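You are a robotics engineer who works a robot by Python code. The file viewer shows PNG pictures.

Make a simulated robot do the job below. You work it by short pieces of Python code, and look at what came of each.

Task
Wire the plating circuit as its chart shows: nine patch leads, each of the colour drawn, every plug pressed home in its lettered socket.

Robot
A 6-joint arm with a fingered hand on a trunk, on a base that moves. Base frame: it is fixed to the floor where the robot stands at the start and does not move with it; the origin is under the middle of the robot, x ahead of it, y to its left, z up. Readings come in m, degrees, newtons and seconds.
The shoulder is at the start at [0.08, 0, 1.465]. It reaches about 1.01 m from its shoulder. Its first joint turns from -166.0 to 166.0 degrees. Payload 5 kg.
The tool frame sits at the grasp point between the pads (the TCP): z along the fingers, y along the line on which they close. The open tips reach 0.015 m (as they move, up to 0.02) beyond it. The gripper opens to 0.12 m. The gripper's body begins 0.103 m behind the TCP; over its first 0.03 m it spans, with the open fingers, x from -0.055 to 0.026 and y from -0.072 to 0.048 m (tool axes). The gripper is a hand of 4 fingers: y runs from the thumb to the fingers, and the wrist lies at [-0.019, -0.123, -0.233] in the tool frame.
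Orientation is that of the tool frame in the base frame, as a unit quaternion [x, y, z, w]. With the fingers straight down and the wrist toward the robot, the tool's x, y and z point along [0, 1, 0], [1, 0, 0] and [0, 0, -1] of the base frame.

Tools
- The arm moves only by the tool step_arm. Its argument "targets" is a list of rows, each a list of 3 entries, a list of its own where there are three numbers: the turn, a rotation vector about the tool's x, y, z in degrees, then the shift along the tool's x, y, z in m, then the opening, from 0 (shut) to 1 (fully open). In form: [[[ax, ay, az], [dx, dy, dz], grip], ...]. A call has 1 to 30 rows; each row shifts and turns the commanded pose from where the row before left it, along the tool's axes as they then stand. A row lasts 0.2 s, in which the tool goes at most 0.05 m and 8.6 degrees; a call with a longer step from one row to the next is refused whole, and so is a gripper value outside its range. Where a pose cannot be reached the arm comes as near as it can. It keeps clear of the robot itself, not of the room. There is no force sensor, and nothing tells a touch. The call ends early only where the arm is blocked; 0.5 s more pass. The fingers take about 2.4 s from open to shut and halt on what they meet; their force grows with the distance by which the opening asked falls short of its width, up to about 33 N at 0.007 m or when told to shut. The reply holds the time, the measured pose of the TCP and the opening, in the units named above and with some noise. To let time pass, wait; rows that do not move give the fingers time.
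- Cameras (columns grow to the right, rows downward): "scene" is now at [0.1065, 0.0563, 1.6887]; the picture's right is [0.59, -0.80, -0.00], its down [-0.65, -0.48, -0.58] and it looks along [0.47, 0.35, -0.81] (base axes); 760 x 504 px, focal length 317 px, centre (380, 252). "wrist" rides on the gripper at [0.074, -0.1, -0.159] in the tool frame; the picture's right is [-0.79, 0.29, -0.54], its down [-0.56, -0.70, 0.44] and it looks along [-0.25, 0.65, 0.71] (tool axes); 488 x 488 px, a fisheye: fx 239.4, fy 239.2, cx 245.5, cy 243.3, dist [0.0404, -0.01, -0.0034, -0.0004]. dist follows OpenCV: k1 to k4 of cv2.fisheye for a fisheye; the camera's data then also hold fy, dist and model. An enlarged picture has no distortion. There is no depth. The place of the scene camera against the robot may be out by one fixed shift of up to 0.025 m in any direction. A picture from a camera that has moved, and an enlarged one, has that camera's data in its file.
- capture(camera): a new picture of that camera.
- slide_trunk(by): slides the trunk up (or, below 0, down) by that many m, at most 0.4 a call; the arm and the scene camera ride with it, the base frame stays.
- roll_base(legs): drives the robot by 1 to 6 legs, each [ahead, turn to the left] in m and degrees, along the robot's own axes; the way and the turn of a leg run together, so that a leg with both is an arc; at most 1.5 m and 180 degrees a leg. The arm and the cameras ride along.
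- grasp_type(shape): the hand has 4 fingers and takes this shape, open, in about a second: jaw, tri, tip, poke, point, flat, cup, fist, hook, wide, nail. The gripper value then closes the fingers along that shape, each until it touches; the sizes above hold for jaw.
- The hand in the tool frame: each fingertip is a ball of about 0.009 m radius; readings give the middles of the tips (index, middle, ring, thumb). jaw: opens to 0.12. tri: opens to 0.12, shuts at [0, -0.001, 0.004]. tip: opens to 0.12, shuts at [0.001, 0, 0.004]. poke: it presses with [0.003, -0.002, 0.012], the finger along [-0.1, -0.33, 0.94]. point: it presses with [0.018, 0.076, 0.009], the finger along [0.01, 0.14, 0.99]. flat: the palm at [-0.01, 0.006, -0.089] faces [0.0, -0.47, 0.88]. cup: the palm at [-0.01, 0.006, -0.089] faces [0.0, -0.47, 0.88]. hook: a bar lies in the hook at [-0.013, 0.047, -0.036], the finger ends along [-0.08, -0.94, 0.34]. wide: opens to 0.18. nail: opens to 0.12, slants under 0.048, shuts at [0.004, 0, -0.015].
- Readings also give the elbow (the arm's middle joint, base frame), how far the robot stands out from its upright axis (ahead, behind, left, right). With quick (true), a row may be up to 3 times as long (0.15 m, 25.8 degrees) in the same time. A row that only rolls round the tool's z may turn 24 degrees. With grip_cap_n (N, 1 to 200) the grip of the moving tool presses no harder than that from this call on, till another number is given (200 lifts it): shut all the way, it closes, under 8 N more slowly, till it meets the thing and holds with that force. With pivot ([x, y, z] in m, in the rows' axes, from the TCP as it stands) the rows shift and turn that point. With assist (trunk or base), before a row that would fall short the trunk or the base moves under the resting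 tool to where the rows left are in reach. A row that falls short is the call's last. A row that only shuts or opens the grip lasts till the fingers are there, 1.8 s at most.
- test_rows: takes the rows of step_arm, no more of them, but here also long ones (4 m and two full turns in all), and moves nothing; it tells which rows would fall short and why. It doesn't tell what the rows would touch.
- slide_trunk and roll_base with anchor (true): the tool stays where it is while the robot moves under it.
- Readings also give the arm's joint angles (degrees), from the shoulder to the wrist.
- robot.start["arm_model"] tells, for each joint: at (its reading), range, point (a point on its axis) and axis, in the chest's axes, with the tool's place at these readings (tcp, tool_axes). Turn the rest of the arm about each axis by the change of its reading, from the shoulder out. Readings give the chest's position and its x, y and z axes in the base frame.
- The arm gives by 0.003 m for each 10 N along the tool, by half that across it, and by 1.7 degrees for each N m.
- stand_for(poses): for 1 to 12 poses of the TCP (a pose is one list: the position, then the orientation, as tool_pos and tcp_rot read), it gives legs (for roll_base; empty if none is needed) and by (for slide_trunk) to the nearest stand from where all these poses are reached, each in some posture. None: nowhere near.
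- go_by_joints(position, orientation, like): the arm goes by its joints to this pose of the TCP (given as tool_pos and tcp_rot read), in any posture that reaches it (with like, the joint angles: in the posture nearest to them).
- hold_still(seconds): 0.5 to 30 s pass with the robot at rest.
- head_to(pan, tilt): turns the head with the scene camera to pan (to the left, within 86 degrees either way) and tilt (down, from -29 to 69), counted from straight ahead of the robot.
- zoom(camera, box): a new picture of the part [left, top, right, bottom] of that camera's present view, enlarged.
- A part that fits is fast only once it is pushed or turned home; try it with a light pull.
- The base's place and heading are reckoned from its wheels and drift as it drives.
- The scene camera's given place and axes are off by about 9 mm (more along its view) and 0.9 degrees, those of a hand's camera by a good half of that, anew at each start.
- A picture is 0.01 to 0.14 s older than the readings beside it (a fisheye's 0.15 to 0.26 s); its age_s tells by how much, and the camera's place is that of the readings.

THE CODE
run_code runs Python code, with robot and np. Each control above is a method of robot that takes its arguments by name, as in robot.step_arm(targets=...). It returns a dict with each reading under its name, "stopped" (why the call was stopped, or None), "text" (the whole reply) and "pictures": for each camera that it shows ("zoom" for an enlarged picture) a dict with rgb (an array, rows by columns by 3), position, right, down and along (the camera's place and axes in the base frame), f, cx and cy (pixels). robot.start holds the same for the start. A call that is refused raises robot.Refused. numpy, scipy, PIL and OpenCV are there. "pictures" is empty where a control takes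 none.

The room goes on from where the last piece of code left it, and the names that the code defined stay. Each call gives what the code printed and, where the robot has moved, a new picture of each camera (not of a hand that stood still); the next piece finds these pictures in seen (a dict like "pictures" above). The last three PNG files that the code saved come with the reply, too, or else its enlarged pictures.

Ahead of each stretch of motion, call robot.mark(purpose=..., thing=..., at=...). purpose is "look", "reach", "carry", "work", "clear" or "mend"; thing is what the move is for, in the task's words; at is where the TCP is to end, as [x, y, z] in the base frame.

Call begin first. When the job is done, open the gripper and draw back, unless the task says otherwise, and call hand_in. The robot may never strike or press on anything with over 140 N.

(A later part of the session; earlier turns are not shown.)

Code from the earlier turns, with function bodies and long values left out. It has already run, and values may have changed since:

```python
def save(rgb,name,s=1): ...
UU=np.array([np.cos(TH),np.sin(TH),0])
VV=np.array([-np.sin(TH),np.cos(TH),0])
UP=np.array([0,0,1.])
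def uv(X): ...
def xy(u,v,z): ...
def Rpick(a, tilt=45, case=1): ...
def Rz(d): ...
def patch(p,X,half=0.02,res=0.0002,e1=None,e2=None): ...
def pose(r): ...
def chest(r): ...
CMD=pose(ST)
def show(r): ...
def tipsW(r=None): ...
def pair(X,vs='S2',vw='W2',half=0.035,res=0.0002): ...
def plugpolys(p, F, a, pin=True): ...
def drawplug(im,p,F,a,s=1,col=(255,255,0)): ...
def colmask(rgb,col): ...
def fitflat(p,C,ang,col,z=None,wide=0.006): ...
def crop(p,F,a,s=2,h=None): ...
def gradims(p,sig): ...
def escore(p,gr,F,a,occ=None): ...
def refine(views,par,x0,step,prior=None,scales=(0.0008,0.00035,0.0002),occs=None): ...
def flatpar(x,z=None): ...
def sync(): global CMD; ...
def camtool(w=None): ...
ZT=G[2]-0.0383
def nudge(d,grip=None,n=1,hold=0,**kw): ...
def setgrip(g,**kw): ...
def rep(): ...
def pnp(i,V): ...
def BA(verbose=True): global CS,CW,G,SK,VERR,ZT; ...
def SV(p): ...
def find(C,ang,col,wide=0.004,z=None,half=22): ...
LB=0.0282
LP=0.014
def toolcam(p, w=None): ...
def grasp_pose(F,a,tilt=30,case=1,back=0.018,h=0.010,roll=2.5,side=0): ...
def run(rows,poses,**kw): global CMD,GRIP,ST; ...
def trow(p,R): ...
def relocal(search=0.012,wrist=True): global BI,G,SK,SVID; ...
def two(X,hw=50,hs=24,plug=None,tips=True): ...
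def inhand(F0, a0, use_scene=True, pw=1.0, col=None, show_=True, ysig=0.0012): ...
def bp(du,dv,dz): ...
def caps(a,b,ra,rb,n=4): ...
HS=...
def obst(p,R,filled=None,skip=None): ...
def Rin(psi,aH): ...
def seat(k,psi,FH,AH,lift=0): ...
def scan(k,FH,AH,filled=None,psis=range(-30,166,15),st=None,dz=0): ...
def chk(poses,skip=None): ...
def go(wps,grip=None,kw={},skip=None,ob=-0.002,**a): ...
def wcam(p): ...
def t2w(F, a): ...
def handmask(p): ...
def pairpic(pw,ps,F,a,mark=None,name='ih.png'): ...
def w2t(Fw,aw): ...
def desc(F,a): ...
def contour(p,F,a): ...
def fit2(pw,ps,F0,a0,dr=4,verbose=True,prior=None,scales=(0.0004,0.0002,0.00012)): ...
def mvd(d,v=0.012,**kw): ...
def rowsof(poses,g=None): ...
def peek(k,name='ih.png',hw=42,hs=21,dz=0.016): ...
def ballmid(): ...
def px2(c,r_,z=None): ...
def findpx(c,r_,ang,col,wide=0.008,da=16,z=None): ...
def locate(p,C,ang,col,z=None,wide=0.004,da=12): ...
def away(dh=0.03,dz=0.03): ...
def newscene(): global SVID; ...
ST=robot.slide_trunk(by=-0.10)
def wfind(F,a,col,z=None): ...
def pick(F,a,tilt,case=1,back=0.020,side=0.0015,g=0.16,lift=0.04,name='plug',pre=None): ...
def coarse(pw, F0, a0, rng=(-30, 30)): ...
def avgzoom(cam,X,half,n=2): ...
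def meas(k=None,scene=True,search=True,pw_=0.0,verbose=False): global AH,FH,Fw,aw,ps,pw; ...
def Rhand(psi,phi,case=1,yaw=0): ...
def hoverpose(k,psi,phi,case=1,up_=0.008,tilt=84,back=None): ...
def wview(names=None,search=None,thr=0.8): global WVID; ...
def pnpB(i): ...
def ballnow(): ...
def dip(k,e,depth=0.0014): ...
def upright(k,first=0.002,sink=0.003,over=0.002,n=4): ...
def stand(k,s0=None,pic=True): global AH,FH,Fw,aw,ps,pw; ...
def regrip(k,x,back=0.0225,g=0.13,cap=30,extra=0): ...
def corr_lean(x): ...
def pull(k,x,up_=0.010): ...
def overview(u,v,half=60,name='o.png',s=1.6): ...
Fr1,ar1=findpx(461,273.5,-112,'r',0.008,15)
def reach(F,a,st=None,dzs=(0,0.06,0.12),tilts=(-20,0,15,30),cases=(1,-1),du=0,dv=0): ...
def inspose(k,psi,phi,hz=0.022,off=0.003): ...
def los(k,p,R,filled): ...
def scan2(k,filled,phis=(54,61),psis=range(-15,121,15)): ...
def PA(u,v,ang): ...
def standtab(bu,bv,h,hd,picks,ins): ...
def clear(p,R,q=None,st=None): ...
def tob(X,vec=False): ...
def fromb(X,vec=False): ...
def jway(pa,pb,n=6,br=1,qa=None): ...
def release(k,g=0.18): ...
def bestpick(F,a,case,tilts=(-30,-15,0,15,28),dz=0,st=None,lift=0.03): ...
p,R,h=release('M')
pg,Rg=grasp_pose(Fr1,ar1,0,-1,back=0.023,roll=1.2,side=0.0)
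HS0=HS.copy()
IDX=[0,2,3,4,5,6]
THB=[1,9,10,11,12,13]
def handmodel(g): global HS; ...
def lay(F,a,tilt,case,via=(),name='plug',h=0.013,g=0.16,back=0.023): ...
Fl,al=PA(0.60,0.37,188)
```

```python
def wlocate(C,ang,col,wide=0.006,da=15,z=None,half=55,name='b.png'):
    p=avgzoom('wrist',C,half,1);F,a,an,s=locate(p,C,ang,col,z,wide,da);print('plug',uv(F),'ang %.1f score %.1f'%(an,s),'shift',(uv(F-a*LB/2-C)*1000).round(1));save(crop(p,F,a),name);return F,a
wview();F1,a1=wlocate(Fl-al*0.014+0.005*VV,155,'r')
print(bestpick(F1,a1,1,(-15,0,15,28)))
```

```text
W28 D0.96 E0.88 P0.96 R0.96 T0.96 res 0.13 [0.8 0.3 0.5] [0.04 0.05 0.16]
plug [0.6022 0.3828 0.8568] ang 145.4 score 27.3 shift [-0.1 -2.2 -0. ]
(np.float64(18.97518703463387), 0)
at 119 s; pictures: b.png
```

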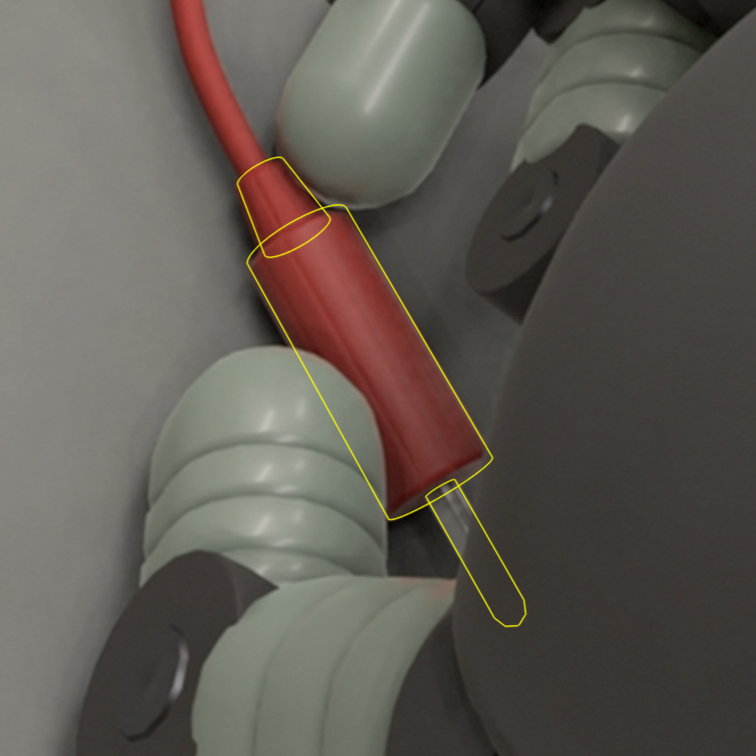

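```python
pg,Rg=grasp_pose(F1,np.cos(np.radians(140))*UU+np.sin(np.radians(140))*VV,0,1,back=0.021,roll=1.2);p,R=CMD
Rmid=Rz(66)@Rpick(al,-7,-1)
robot.mark(purpose='reach',thing='red lead, first plug',at=pg.tolist())
r=go([(p+UP*0.035,R),((p+pg)/2+UP*0.045+UU*0.02,Rmid),(pg+UP*0.032,Rg)],0.16,w=8)
wview();F1,a1=wlocate(F1-a1*LB/2,140,'r',0.008,20);overview(0.72,0.3,50)
```

```text
plan: rows 20 margin 9 jump 2 min|j6| 76 clear [0.005 0.303 0.003] qend [ 10.   3.   0. 111.  31. -90. -50.]
nearest obstacle N 120
t 123.9 stop None tcp [0.6235 0.3676 0.8758] err mm [ 1.9 -0.  -1.1] deg [-0.44  0.05  0.02] w 0.0194 tips [0.0035, 0.0194, -0.0136] [0.0027, -0.0201, -0.0157]
W29 K0.97 T0.96 res 0.01 [ 0.5 -0.   0.8] [ 0.01  0.03 -0.  ]
plug [0.6019 0.3763 0.8568] ang 139.0 score 25.4 shift [-1.3 -7.8  0. ]
at 124 s; pictures: scene, wrist, b.png, o.png
```

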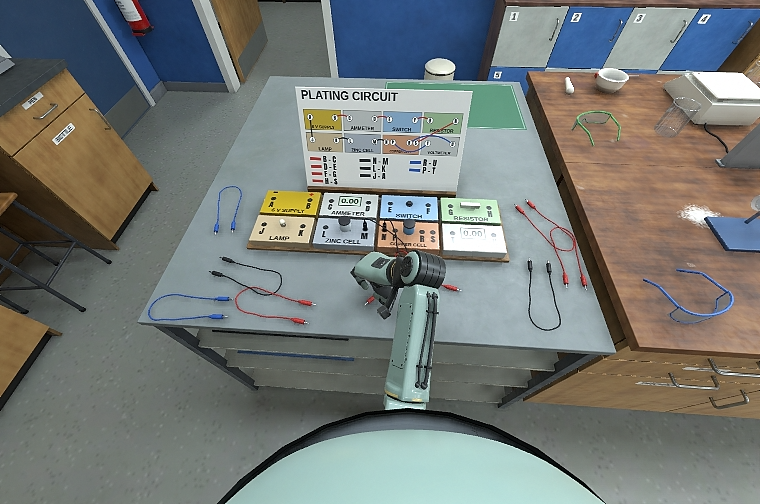

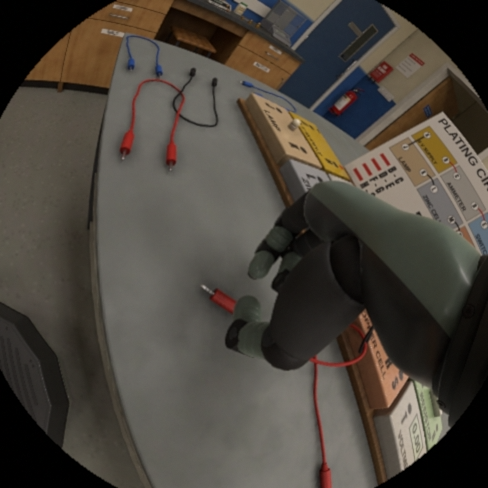

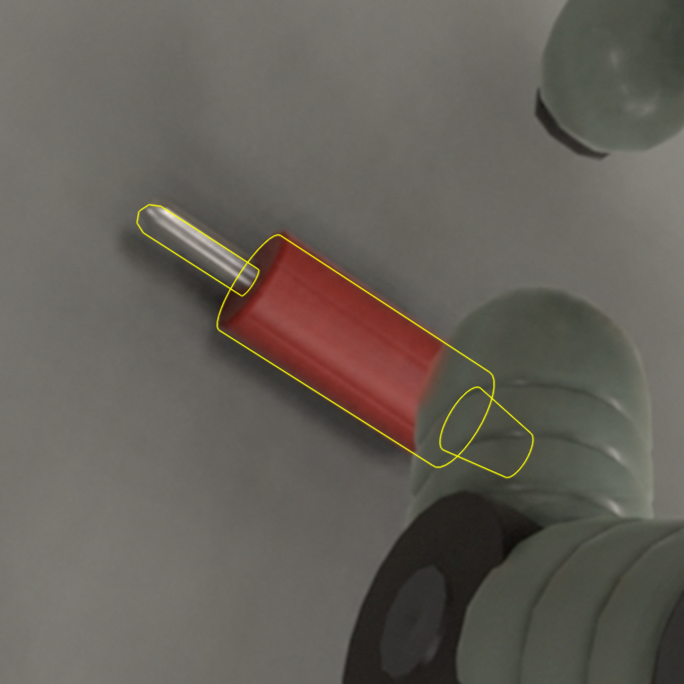

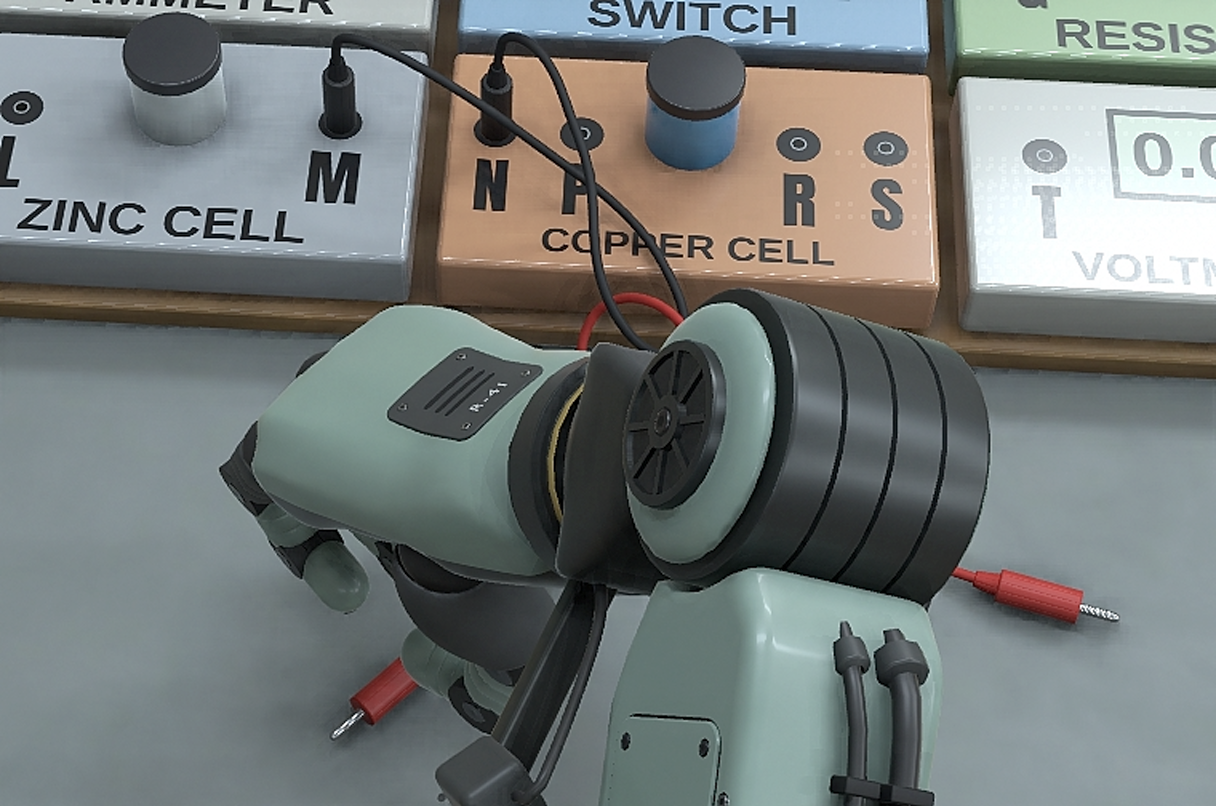

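```python
sync();FH,AH=pick(F1,a1,0,1,back=0.021,lift=0.024,name='red lead, first plug');handmodel(0)
assert np.linalg.norm(np.subtract(*np.array(ST['fingertips'])[[0,3]]))>0.022
ph,Rh=hoverpose('E',45,58,tilt=87,up_=0.009)
robot.mark(purpose='carry',thing='red lead, plug for socket E',at=ph.tolist())
r=go([(xy(0.69,0.45,0.95),Rhand(45,25)),(xy(0.83,0.44,1.0),Rhand(45,50)),(ph+UP*0.05,Rh),(ph,Rh)],v=0.03,w=6)
newscene();e=meas('E',verbose=True);overview(0.78,0.32,50)
```

```text
plan: rows 5 margin 18 jump 0 min|j6| 85 clear [ 0.001  0.314 -0.001] qend [ 11.   1.   0. 106.  31. -85. -53.]
nearest obstacle N 132
t 125.0 stop None tcp [0.6213 0.3613 0.8454] err mm [-0.7 -0.6  1.7] deg [ 0.42  0.2  -0.28] w 0.02 tips [0.0035, 0.0194, -0.0136] [0.0027, -0.0201, -0.0157]
tips above table [8.2 9.8] mid-plug [0.9 0.4 3.3]
t 126.3 stop None tcp [0.621  0.3613 0.845 ] err mm [-1.  -0.6  1.3] deg [ 0.39  0.09 -0.29] w 0.0057 tips [0.0047, 0.0097, -0.0147] [0.003, -0.0152, -0.0167]
t 127.4 stop None tcp [0.6203 0.3625 0.869 ] err mm [-1.7  0.5  1.3] deg [ 0.39  0.09 -0.29] w 0.0059 tips [0.0057, 0.0101, -0.0147] [0.003, -0.0152, -0.0167]
tip gap 25.5
plan: rows 20 margin 19 jump 1 min|j6| 32 clear [0.026 0.025 0.024] qend [ -3.  28.   0.  67. -16. -32. -51.]
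nearest obstacle btn 32
t 131.8 stop None tcp [0.9575 0.3159 0.9247] err mm [-0.6 -0.9 -1.9] deg [ 0.12 -0.03  0.16] w 0.0059 tips [0.0057, 0.0101, -0.0147] [0.003, -0.0152, -0.0167]
S30 13 [0.  0.3 0. ] [ 0.02 -0.   -0.  ]
W31 C0.95 D0.92 E0.89 F0.94 H0.89 P0.94 res 0.06 [ 0.6 -0.  -1.6] [-0.    0.07  0.01]
   [-0.3  0.   0.7  0.3 -5.5] 51.17 [933.5 335.1 899.6] cos -0.311
   [-0.3  0.   0.7  0.3 -5.5] 51.17 [933.5 335.1 899.6] cos -0.311
   [-0.3  0.   0.7  0.3 -5.5] 51.17 [933.5 335.1 899.6] cos -0.311
   [-0.3  0.   0.7  0.3 -5.5] 51.17 [933.5 335.1 899.6] cos -0.311
in hand F [ 24.7  -3.8 -11.1] tilt 91.4 yaw -2.1 tip [ 38.7  -4.3 -11.4] grip back 20.3 off [ 0.1 -0.5  5.1]
ball-socket mm [-1.6  1.9 11.4] axis [-0.411  0.364 -0.836] lean 33.3
at 132 s; pictures: scene, wrist, ih.png, o.png
```

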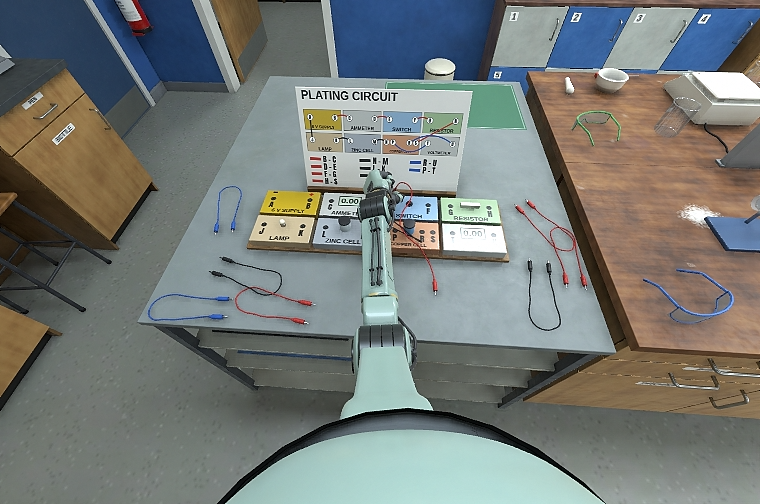

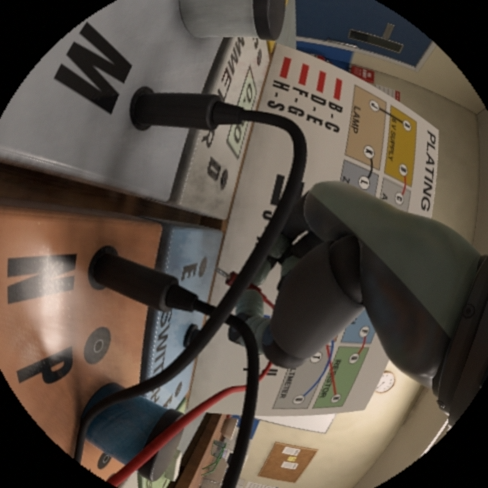

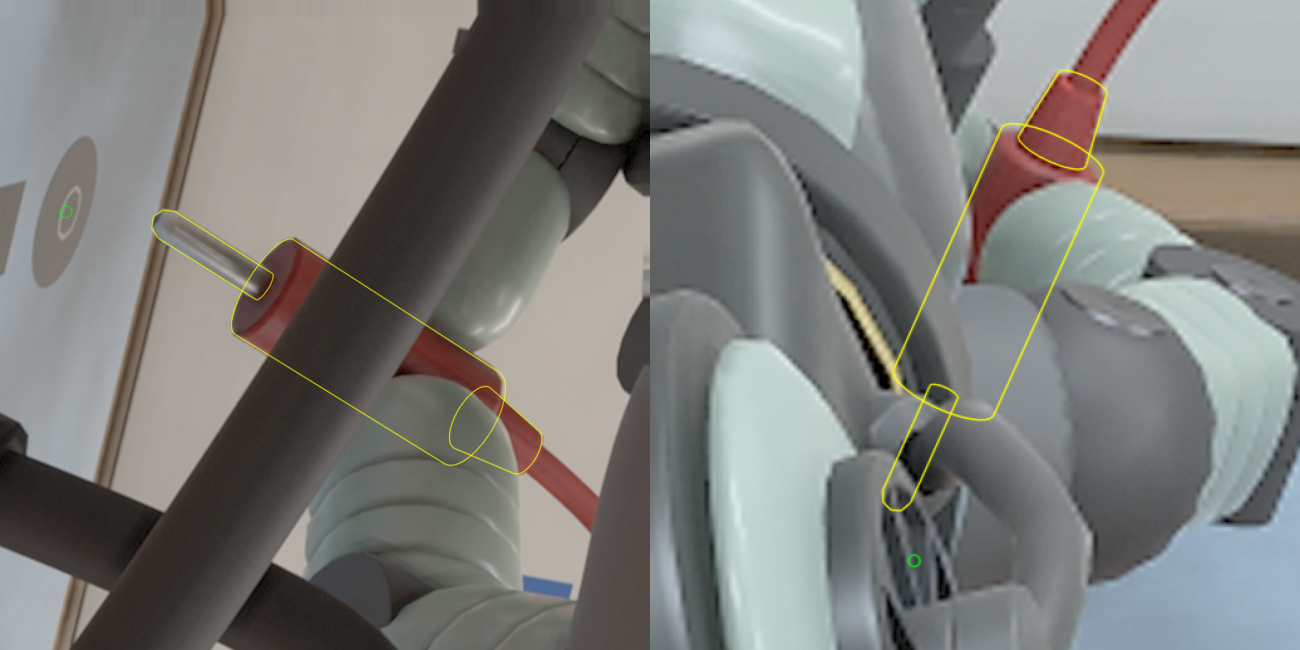

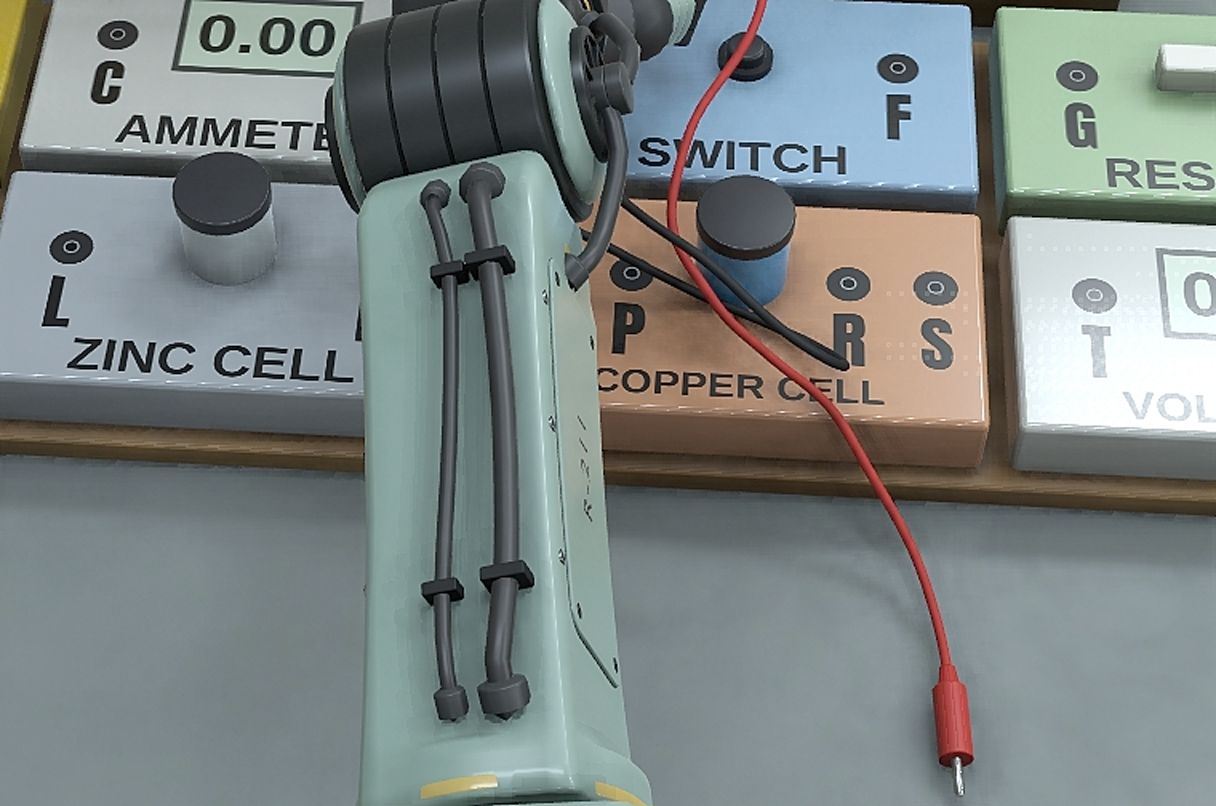

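```python
off=dip('E',e);wview();peek('E',hw=36)
```

```text
t 132.5 stop None tcp [0.9613 0.3155 0.9194] err mm [1.6 0.6 0.8] deg [ 0.12 -0.03  0.16] w 0.0059 tips [0.0057, 0.0101, -0.0147] [0.003, -0.0152, -0.0167]
   asked [ 1.6 -1.9 -7.9] went [ 3.8 -0.4 -5.3]
ball by reading [2.2 1.5 6.1]
t 133.2 stop None tcp [0.9585 0.3108 0.9144] err mm [ 0.9 -2.7  3.3] deg [ 0.17 -0.01  0.25] w 0.0059 tips [0.0057, 0.0101, -0.0147] [0.003, -0.0152, -0.0167]
ball by reading [-0.6 -3.2  1.1]
W32 C0.95 D0.90 P0.89 res 0.04 [ 2.3 -1.  -1.1] [-0.12 -0.09 -0.12]
at 133 s; pictures: scene, wrist, ih.png
```

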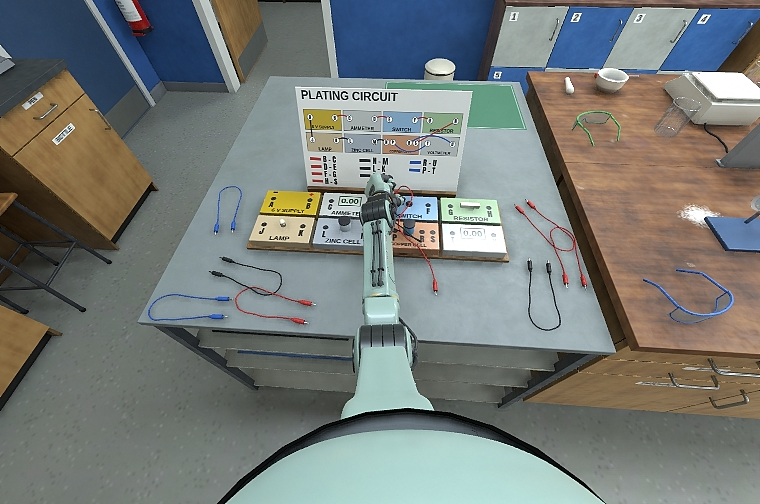

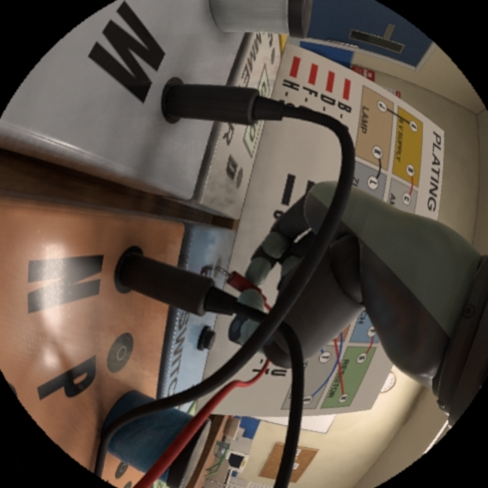

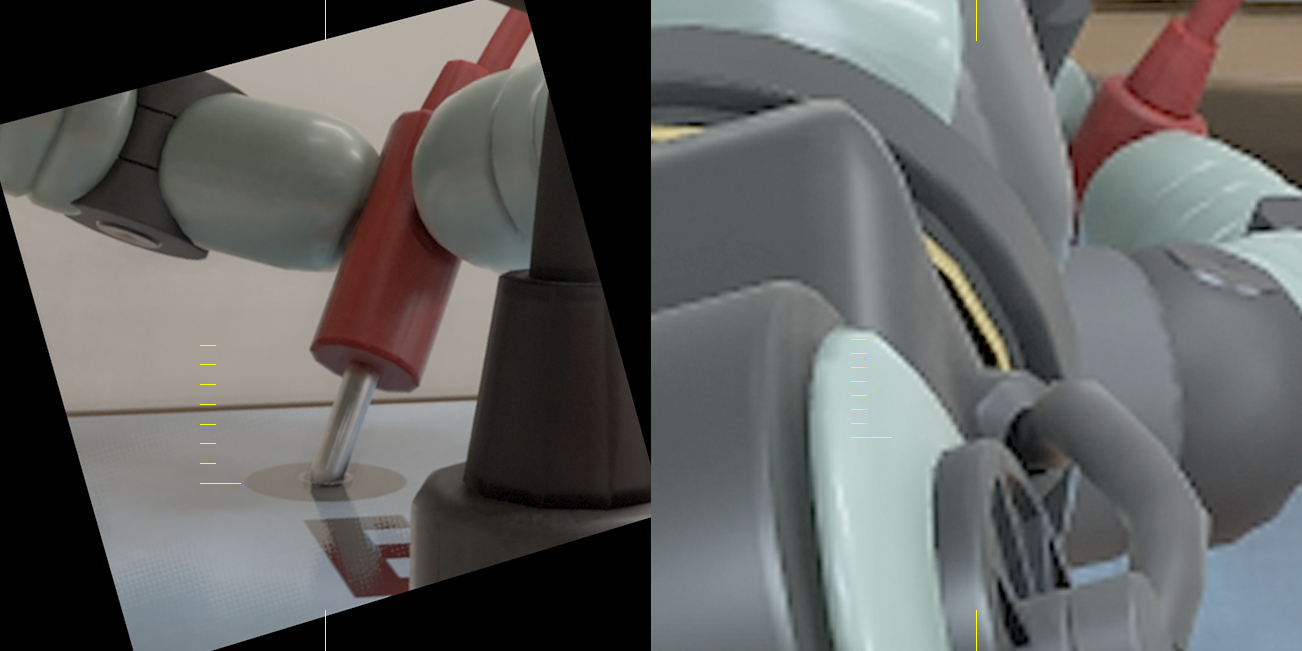

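```python
def tipzoom(k,name='t.png'):
    X=SK[k]+UP*0.003;p=avgzoom('wrist',X,20,4);d=X-p['position'];d/=np.linalg.norm(d);e1=np.cross(d,UP);e1/=np.linalg.norm(e1)
    im=patch(p,X,0.009,0.00003,e1,np.cross(d,e1));save((255*(im/255.)**.7).astype(np.uint8),name)
tipzoom('E');Fw,aw=t2w(FH,AH);print('rigid guess',(uv(Fw+aw*(LP-0.0017)-SK['E'])*1000).round(1))
e=meas('E',search=False)
```

```text
rigid guess [-1.4 -1.1 -0.3]
W33 C0.95 D0.90 P0.89 res 0.04 [ 2.2 -0.9 -1.1] [-0.11 -0.07 -0.14]
in hand F [ 24.6  -3.7 -12.7] tilt 93.1 yaw -0.0 tip [ 38.6  -3.7 -13.4] grip back 20.1 off [ 0.2 -1.2  4.1]
ball-socket mm [-2.2  0.4  0.8] axis [-0.402  0.407 -0.82 ] lean 34.9
at 133 s; pictures: t.png, ih.png
```

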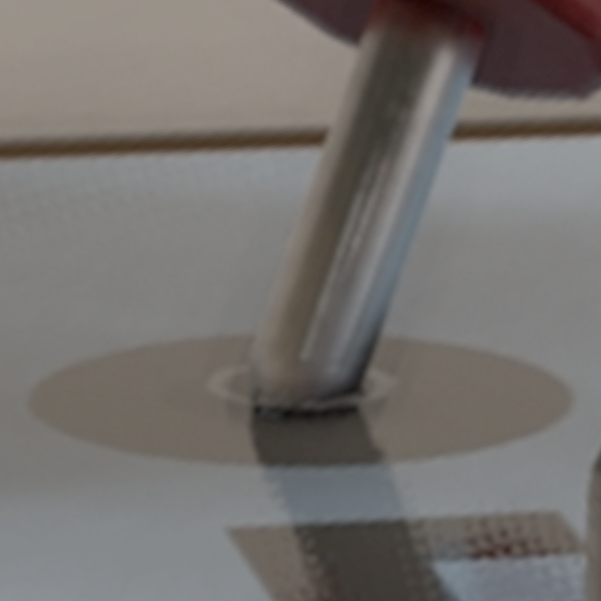

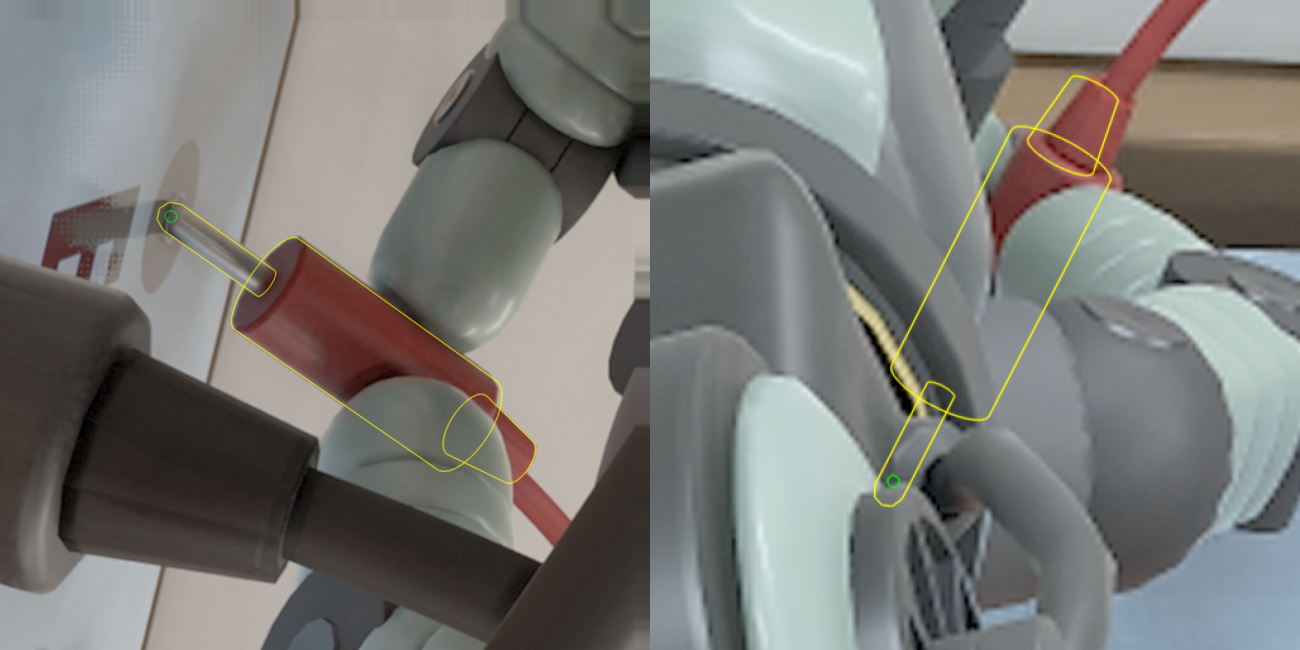

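```python
AH=np.array([np.sin(np.radians(92.5)),-0.025,np.cos(np.radians(92.5))]);AH/=np.linalg.norm(AH)
poses=upright('E',first=0.0005,sink=0.0035,over=0.0015,n=5);r=run(rowsof(poses),poses);x=stand('E')
```

```text
turn 1.3 pinch shift [-15.1  14.    0. ]
nearest obstacle N 15
t 134.9 stop None tcp [0.9423 0.3258 0.9103] err mm [-0.2 -1.7 -0.4] deg [ 0.29 -0.54  0.1 ] w 0.0061 tips [0.0057, 0.0101, -0.0147] [0.003, -0.0152, -0.0167]
W34 D0.84 P0.89 S0.95 res 0.01 [ 0.3 -0.3 -0.3] [ 0.03 -0.05  0.09]
in hand F [13.8 -2.5 -1.3] tilt 59.3 yaw 3.3 tip [25.8 -1.7  5.9] grip back 15.5 off [-3.8 -0.8  6.6]
pin showing 10.6 mm, top leans fwd -2.6 left -4.0 deg [-0.  -0.1] score 56.3
at 135 s; pictures: scene, wrist, ih.png
```

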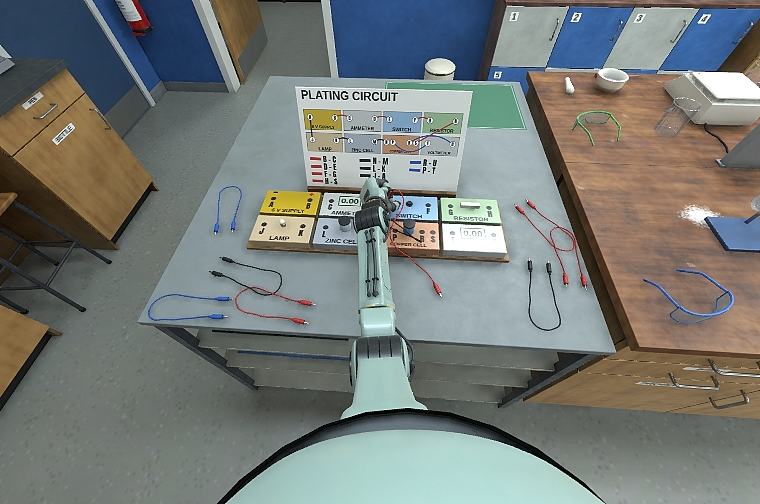

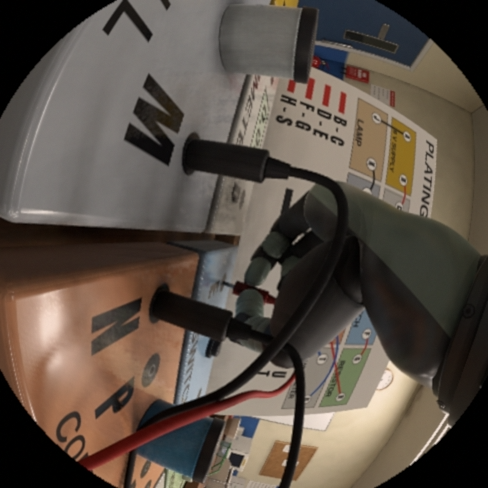

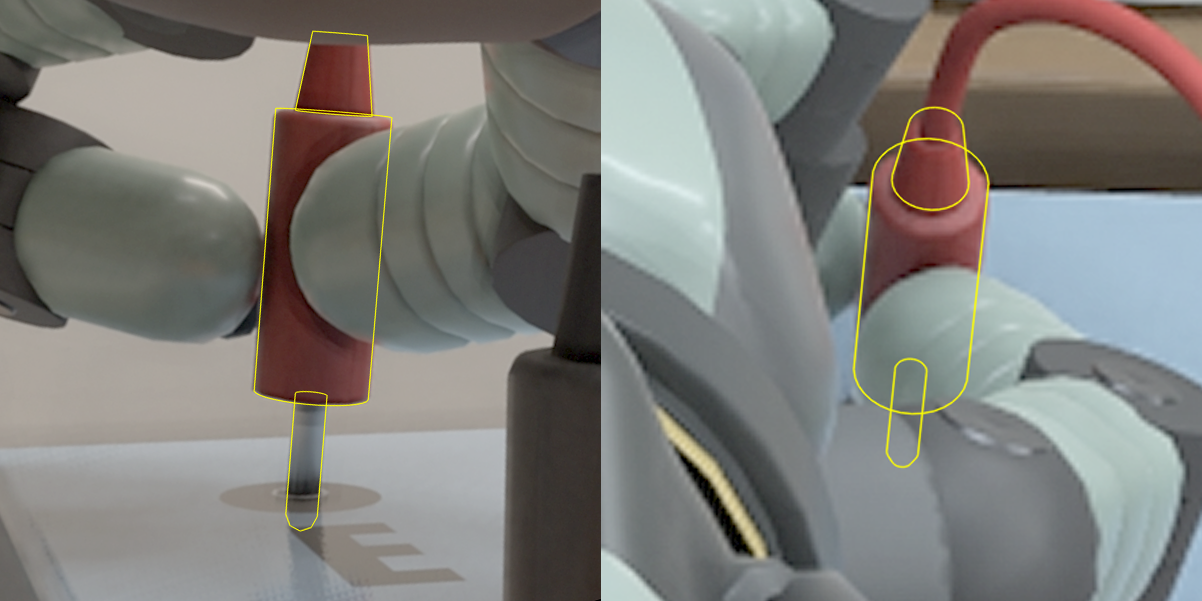

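```python
def radial():
    d=CMD[0]-chest(ST)[0];d[2]=0;return d/np.linalg.norm(d)
def slidein(k,x,down=0.006):
    p_,R_=CMD;c=corr_lean(x)-radial()*0.0008;poses=[(p_+c-UP*0.001,R_),(p_+c-UP*(down+.001)/2,R_),(p_+c-UP*down,R_)]
    run(rowsof(poses),poses,grip_cap_n=12);return stand(k,x[0]-3.5)
x=slidein('E',x)
```

```text
t 136.1 stop None tcp [0.9436 0.3286 0.907 ] err mm [ 0.6 -0.9  2.3] deg [ 0.13 -0.47  0.03] w 0.0043 tips [0.0065, 0.01, -0.0141] [0.003, -0.0152, -0.0167]
W35 D0.81 F0.93 P0.90 res 0.01 [ 0.9 -2.5 -0.6] [ 0.13  0.04 -0.02]
in hand F [13.2 -3.1  0.1] tilt 57.7 yaw -0.8 tip [25.1 -3.3  7.6] grip back 15.5 off [-4.6 -0.3  7.3]
pin showing 7.0 mm, top leans fwd -0.9 left 0.1 deg [ 0.2 -0. ] score 55.1
at 136 s; pictures: scene, wrist, ih.png
```

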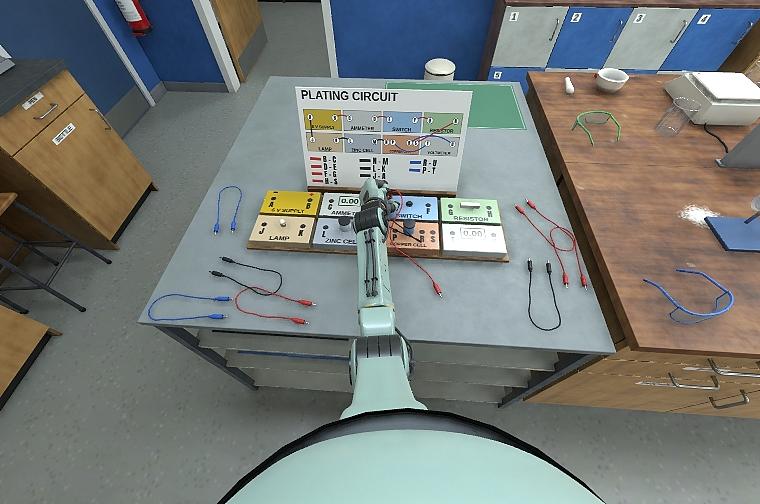

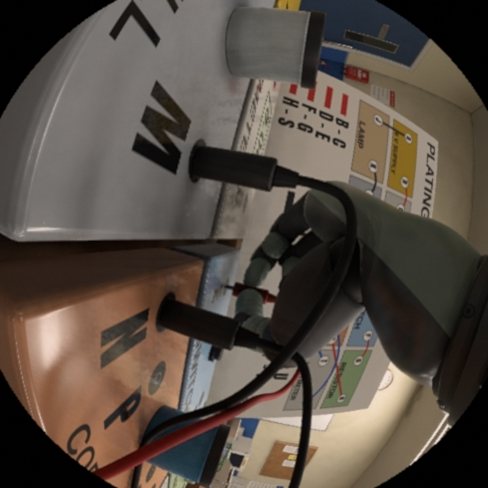

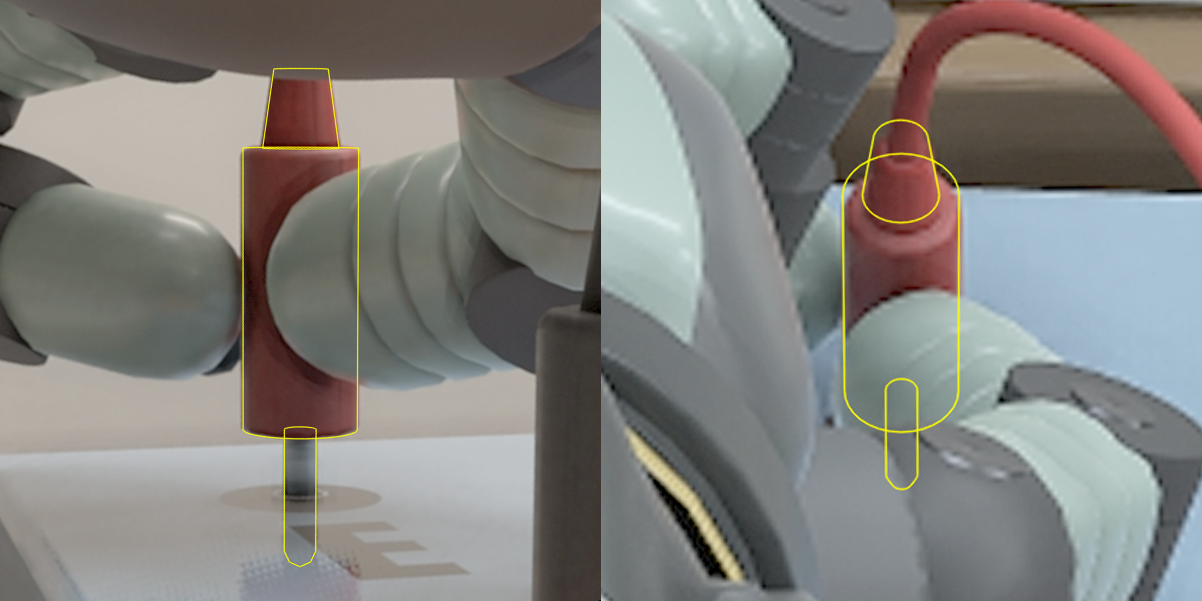

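```python
def regrip(k,x,back=0.0225,g=0.13,cap=30,extra=0):
    T=np.array(ST['fingertips']);mid=(T[0]+T[3])/2;b=(FH-mid)@AH;off=FH-AH*b-mid;off[1]=0;Rm=pose(ST)[1]
    o=Rm@off;o[2]=0;o*=np.clip(np.linalg.norm(o),0.005,0.0072)/np.linalg.norm(o);d=corr_lean(x)+o+UP*(back-b+0.002)+extra
    p_,R_=CMD;poses=[(p_,R_),(p_+d*[.5,.5,.7],R_),(p_+d,R_),(p_+d,R_)];rows=rowsof(poses,g);rows[-1][2]=0.0
    p0=pose(ST)[0];r=run(rows,poses,grip_cap_n=cap);print('   asked',(uv(d)*1000).round(1),'went',(uv(pose(r)[0]-p0)*1000).round(1));return stand(k,x[0])
x=regrip('E',x)
```

```text
t 139.2 stop None tcp [0.9486 0.3233 0.9142] err mm [ 0.3 -1.   0.5] deg [ 0.24 -0.26  0.1 ] w 0.0064 tips [0.0045, 0.0109, -0.0146] [0.0028, -0.0123, -0.0174]
   asked [ 5.2 -5.1  9. ] went [ 4.9 -5.2  7.2]
W36 C0.86 D0.86 P0.89 S0.96 res 0.04 [-0.1 -0.   0.4] [ 0.05  0.02 -0.05]
in hand F [23.2 -2.4 -3.7] tilt 57.5 yaw -3.3 tip [35.  -3.2  3.8] grip back 23.1 off [ 0.1 -0.4 -0.2]
pin showing 6.4 mm, top leans fwd 0.7 left 2.1 deg [0.2 0.2] score 47.8
at 139 s; pictures: scene, wrist, ih.png
```

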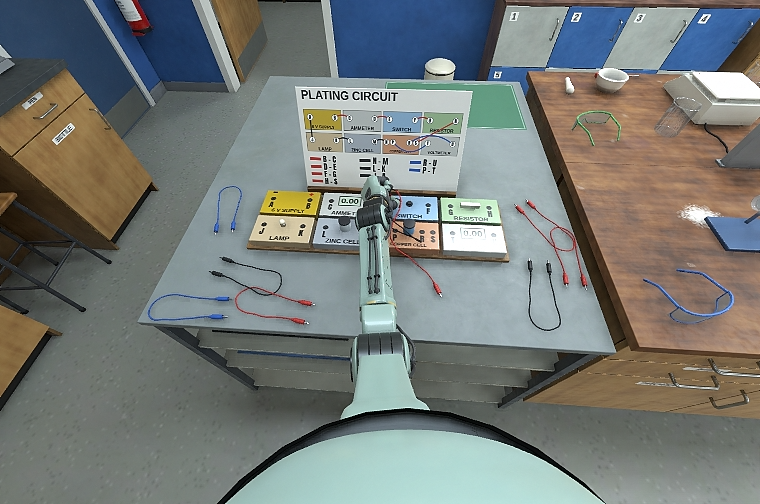

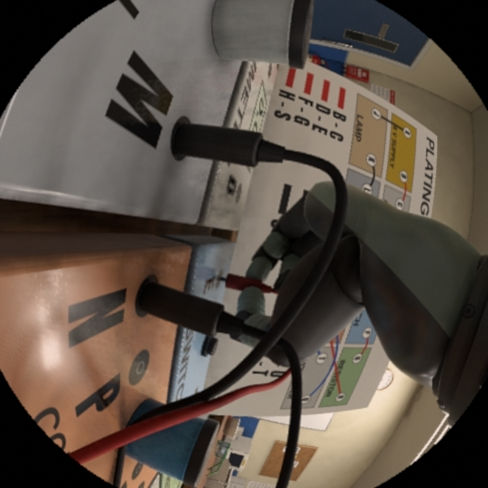

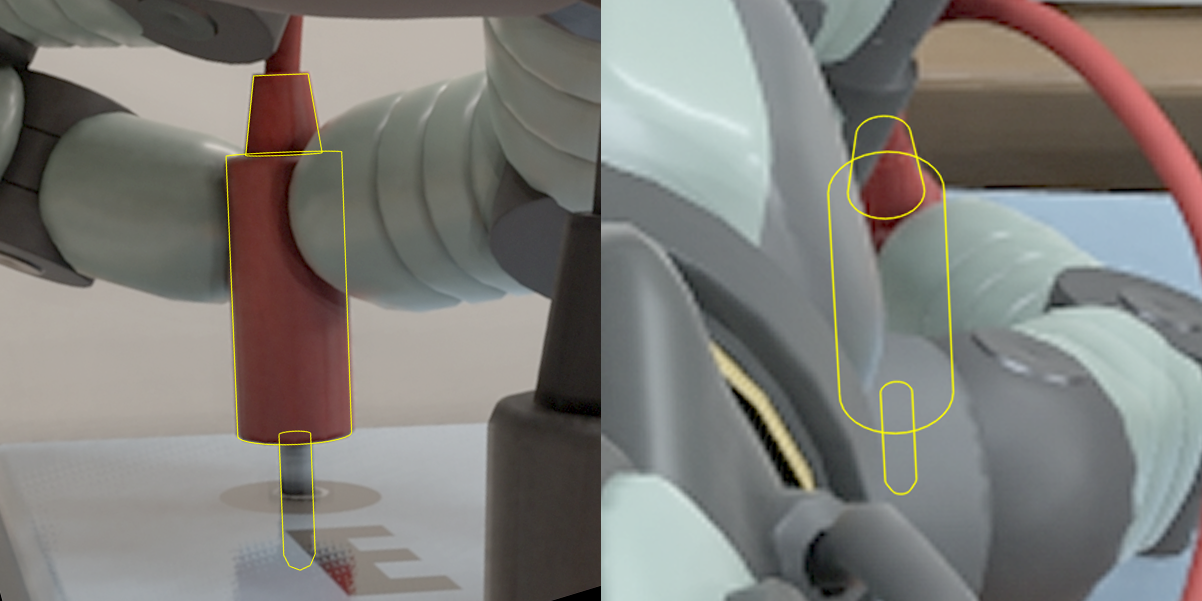

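```python
def press(k,x,over=0.006,rad=0.0015):
    p_,R_=CMD;c=corr_lean(x);D=x[0]/1000+over;n=4
    poses=[(p_+c-radial()*rad*s-UP*D*s,R_) for s in (0.12,0.4,0.7,1,1)];run(rowsof(poses),poses);return stand(k)
x=press('E',x)
```

```text
t 140.5 stop None tcp [0.949  0.3234 0.911 ] err mm [2.8 0.4 9.7] deg [-0.15 -0.71  0.64] w 0.006 tips [0.0045, 0.0109, -0.0146] [0.0015, -0.012, -0.0174]
W37 C0.84 D0.87 P0.90 S0.95 res 0.07 [ 0.6 -0.3  0. ] [ 0.1   0.12 -0.09]
in hand F [22.2 -2.5 -4.3] tilt 58.5 yaw -4.7 tip [34.1 -3.7  3. ] grip back 22.5 off [ 0.  -0.1 -0.1]
pin showing 4.4 mm, top leans fwd 1.9 left 2.1 deg [0.1 0.3] score 48.3
at 140 s; pictures: scene, wrist, ih.png
```

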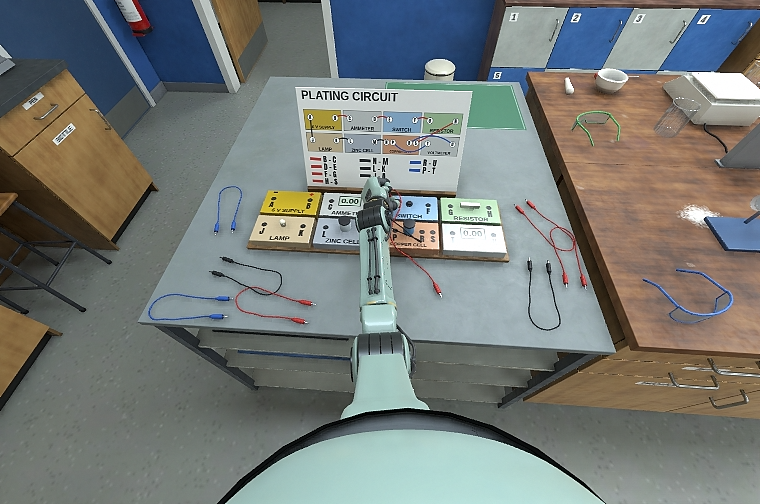

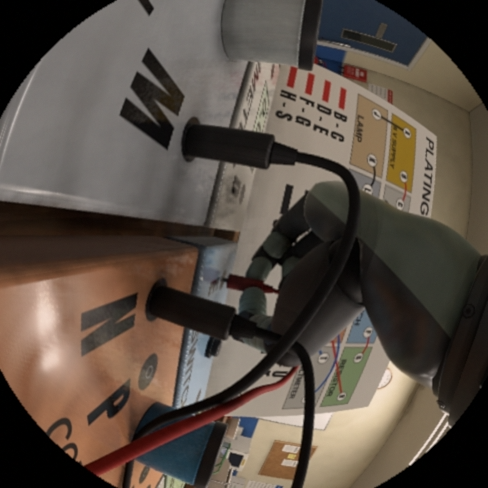

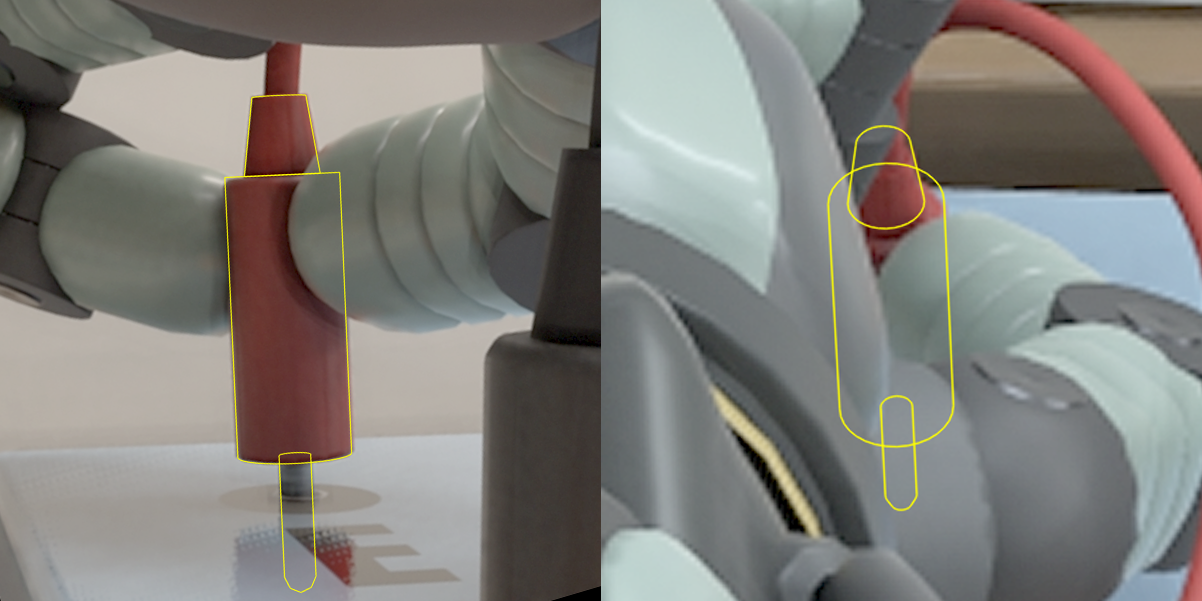

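```python
def unjam(k,x,amt=0.003,down=0.0):
    c=corr_lean(x);c=c/np.linalg.norm(c)*amt;mvd(c-UP*down,v=0.002,hold=1);return stand(k)
x=unjam('E',x)
```

```text
t 141.1 stop None tcp [0.9461 0.321  0.9082] err mm [1.8 0.4 6.9] deg [-0.33 -0.21  0.79] w 0.0059 tips [0.0051, 0.0121, -0.0147] [0.0031, -0.0117, -0.0183]
   asked [-1.9 -2.4 -0. ] went [-2.9 -2.4 -2.8]
W38 C0.84 D0.86 P0.90 res 0.01 [0.9 0.2 1.8] [-0.07  0.04 -0.25]
in hand F [22.6 -1.7 -4. ] tilt 58.8 yaw -3.2 tip [34.5 -2.4  3.2] grip back 22.3 off [-0.6 -0.6  0.9]
pin showing 1.6 mm, top leans fwd 1.1 left 0.6 deg [-0.4  0.2] score 43.1
at 141 s; pictures: scene, wrist, ih.png
```

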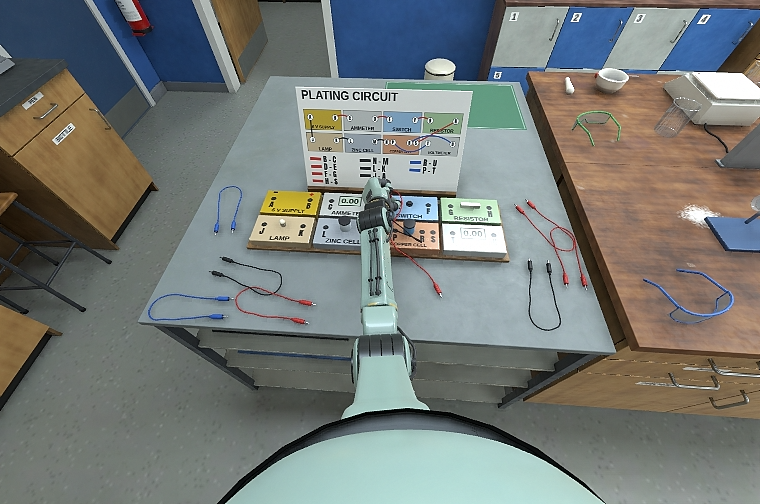

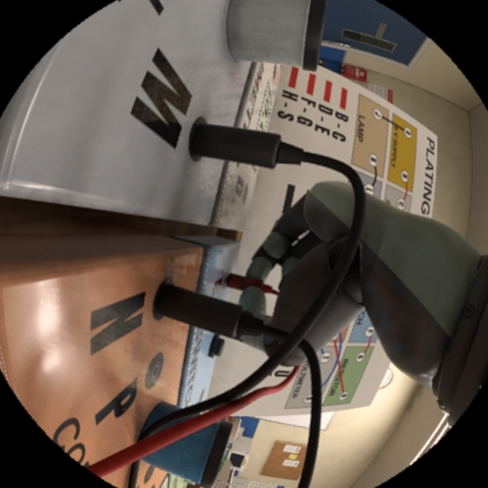

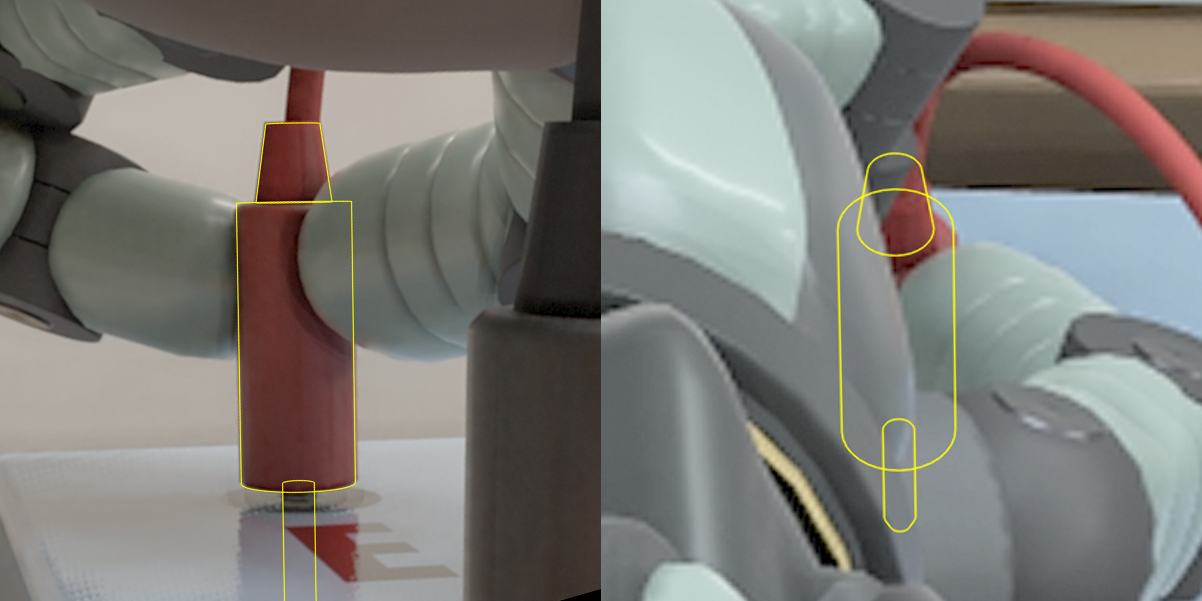

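```python
x=unjam('E',x,0.0012,0.003)
```

```text
t 141.8 stop None tcp [0.9468 0.3217 0.9062] err mm [2.7 2.2 7.9] deg [-0.29 -0.34  0.93] w 0.006 tips [0.0051, 0.0121, -0.0147] [0.0031, -0.0117, -0.0183]
   asked [-0.3 -1.2 -3. ] went [ 0.7  0.7 -2. ]
W39 C0.84 D0.87 P0.89 res 0.01 [ 0.9  0.  -0.2] [-0.03  0.05 -0.11]
in hand F [22.8 -0.9 -4.1] tilt 57.9 yaw -1.3 tip [34.7 -1.3  3.3] grip back 22.5 off [-0.3 -0.6  0.5]
pin showing -0.0 mm, top leans fwd -0.9 left -0.2 deg [-0.5  0.1] score 39.6
at 142 s; pictures: scene, wrist, ih.png
```

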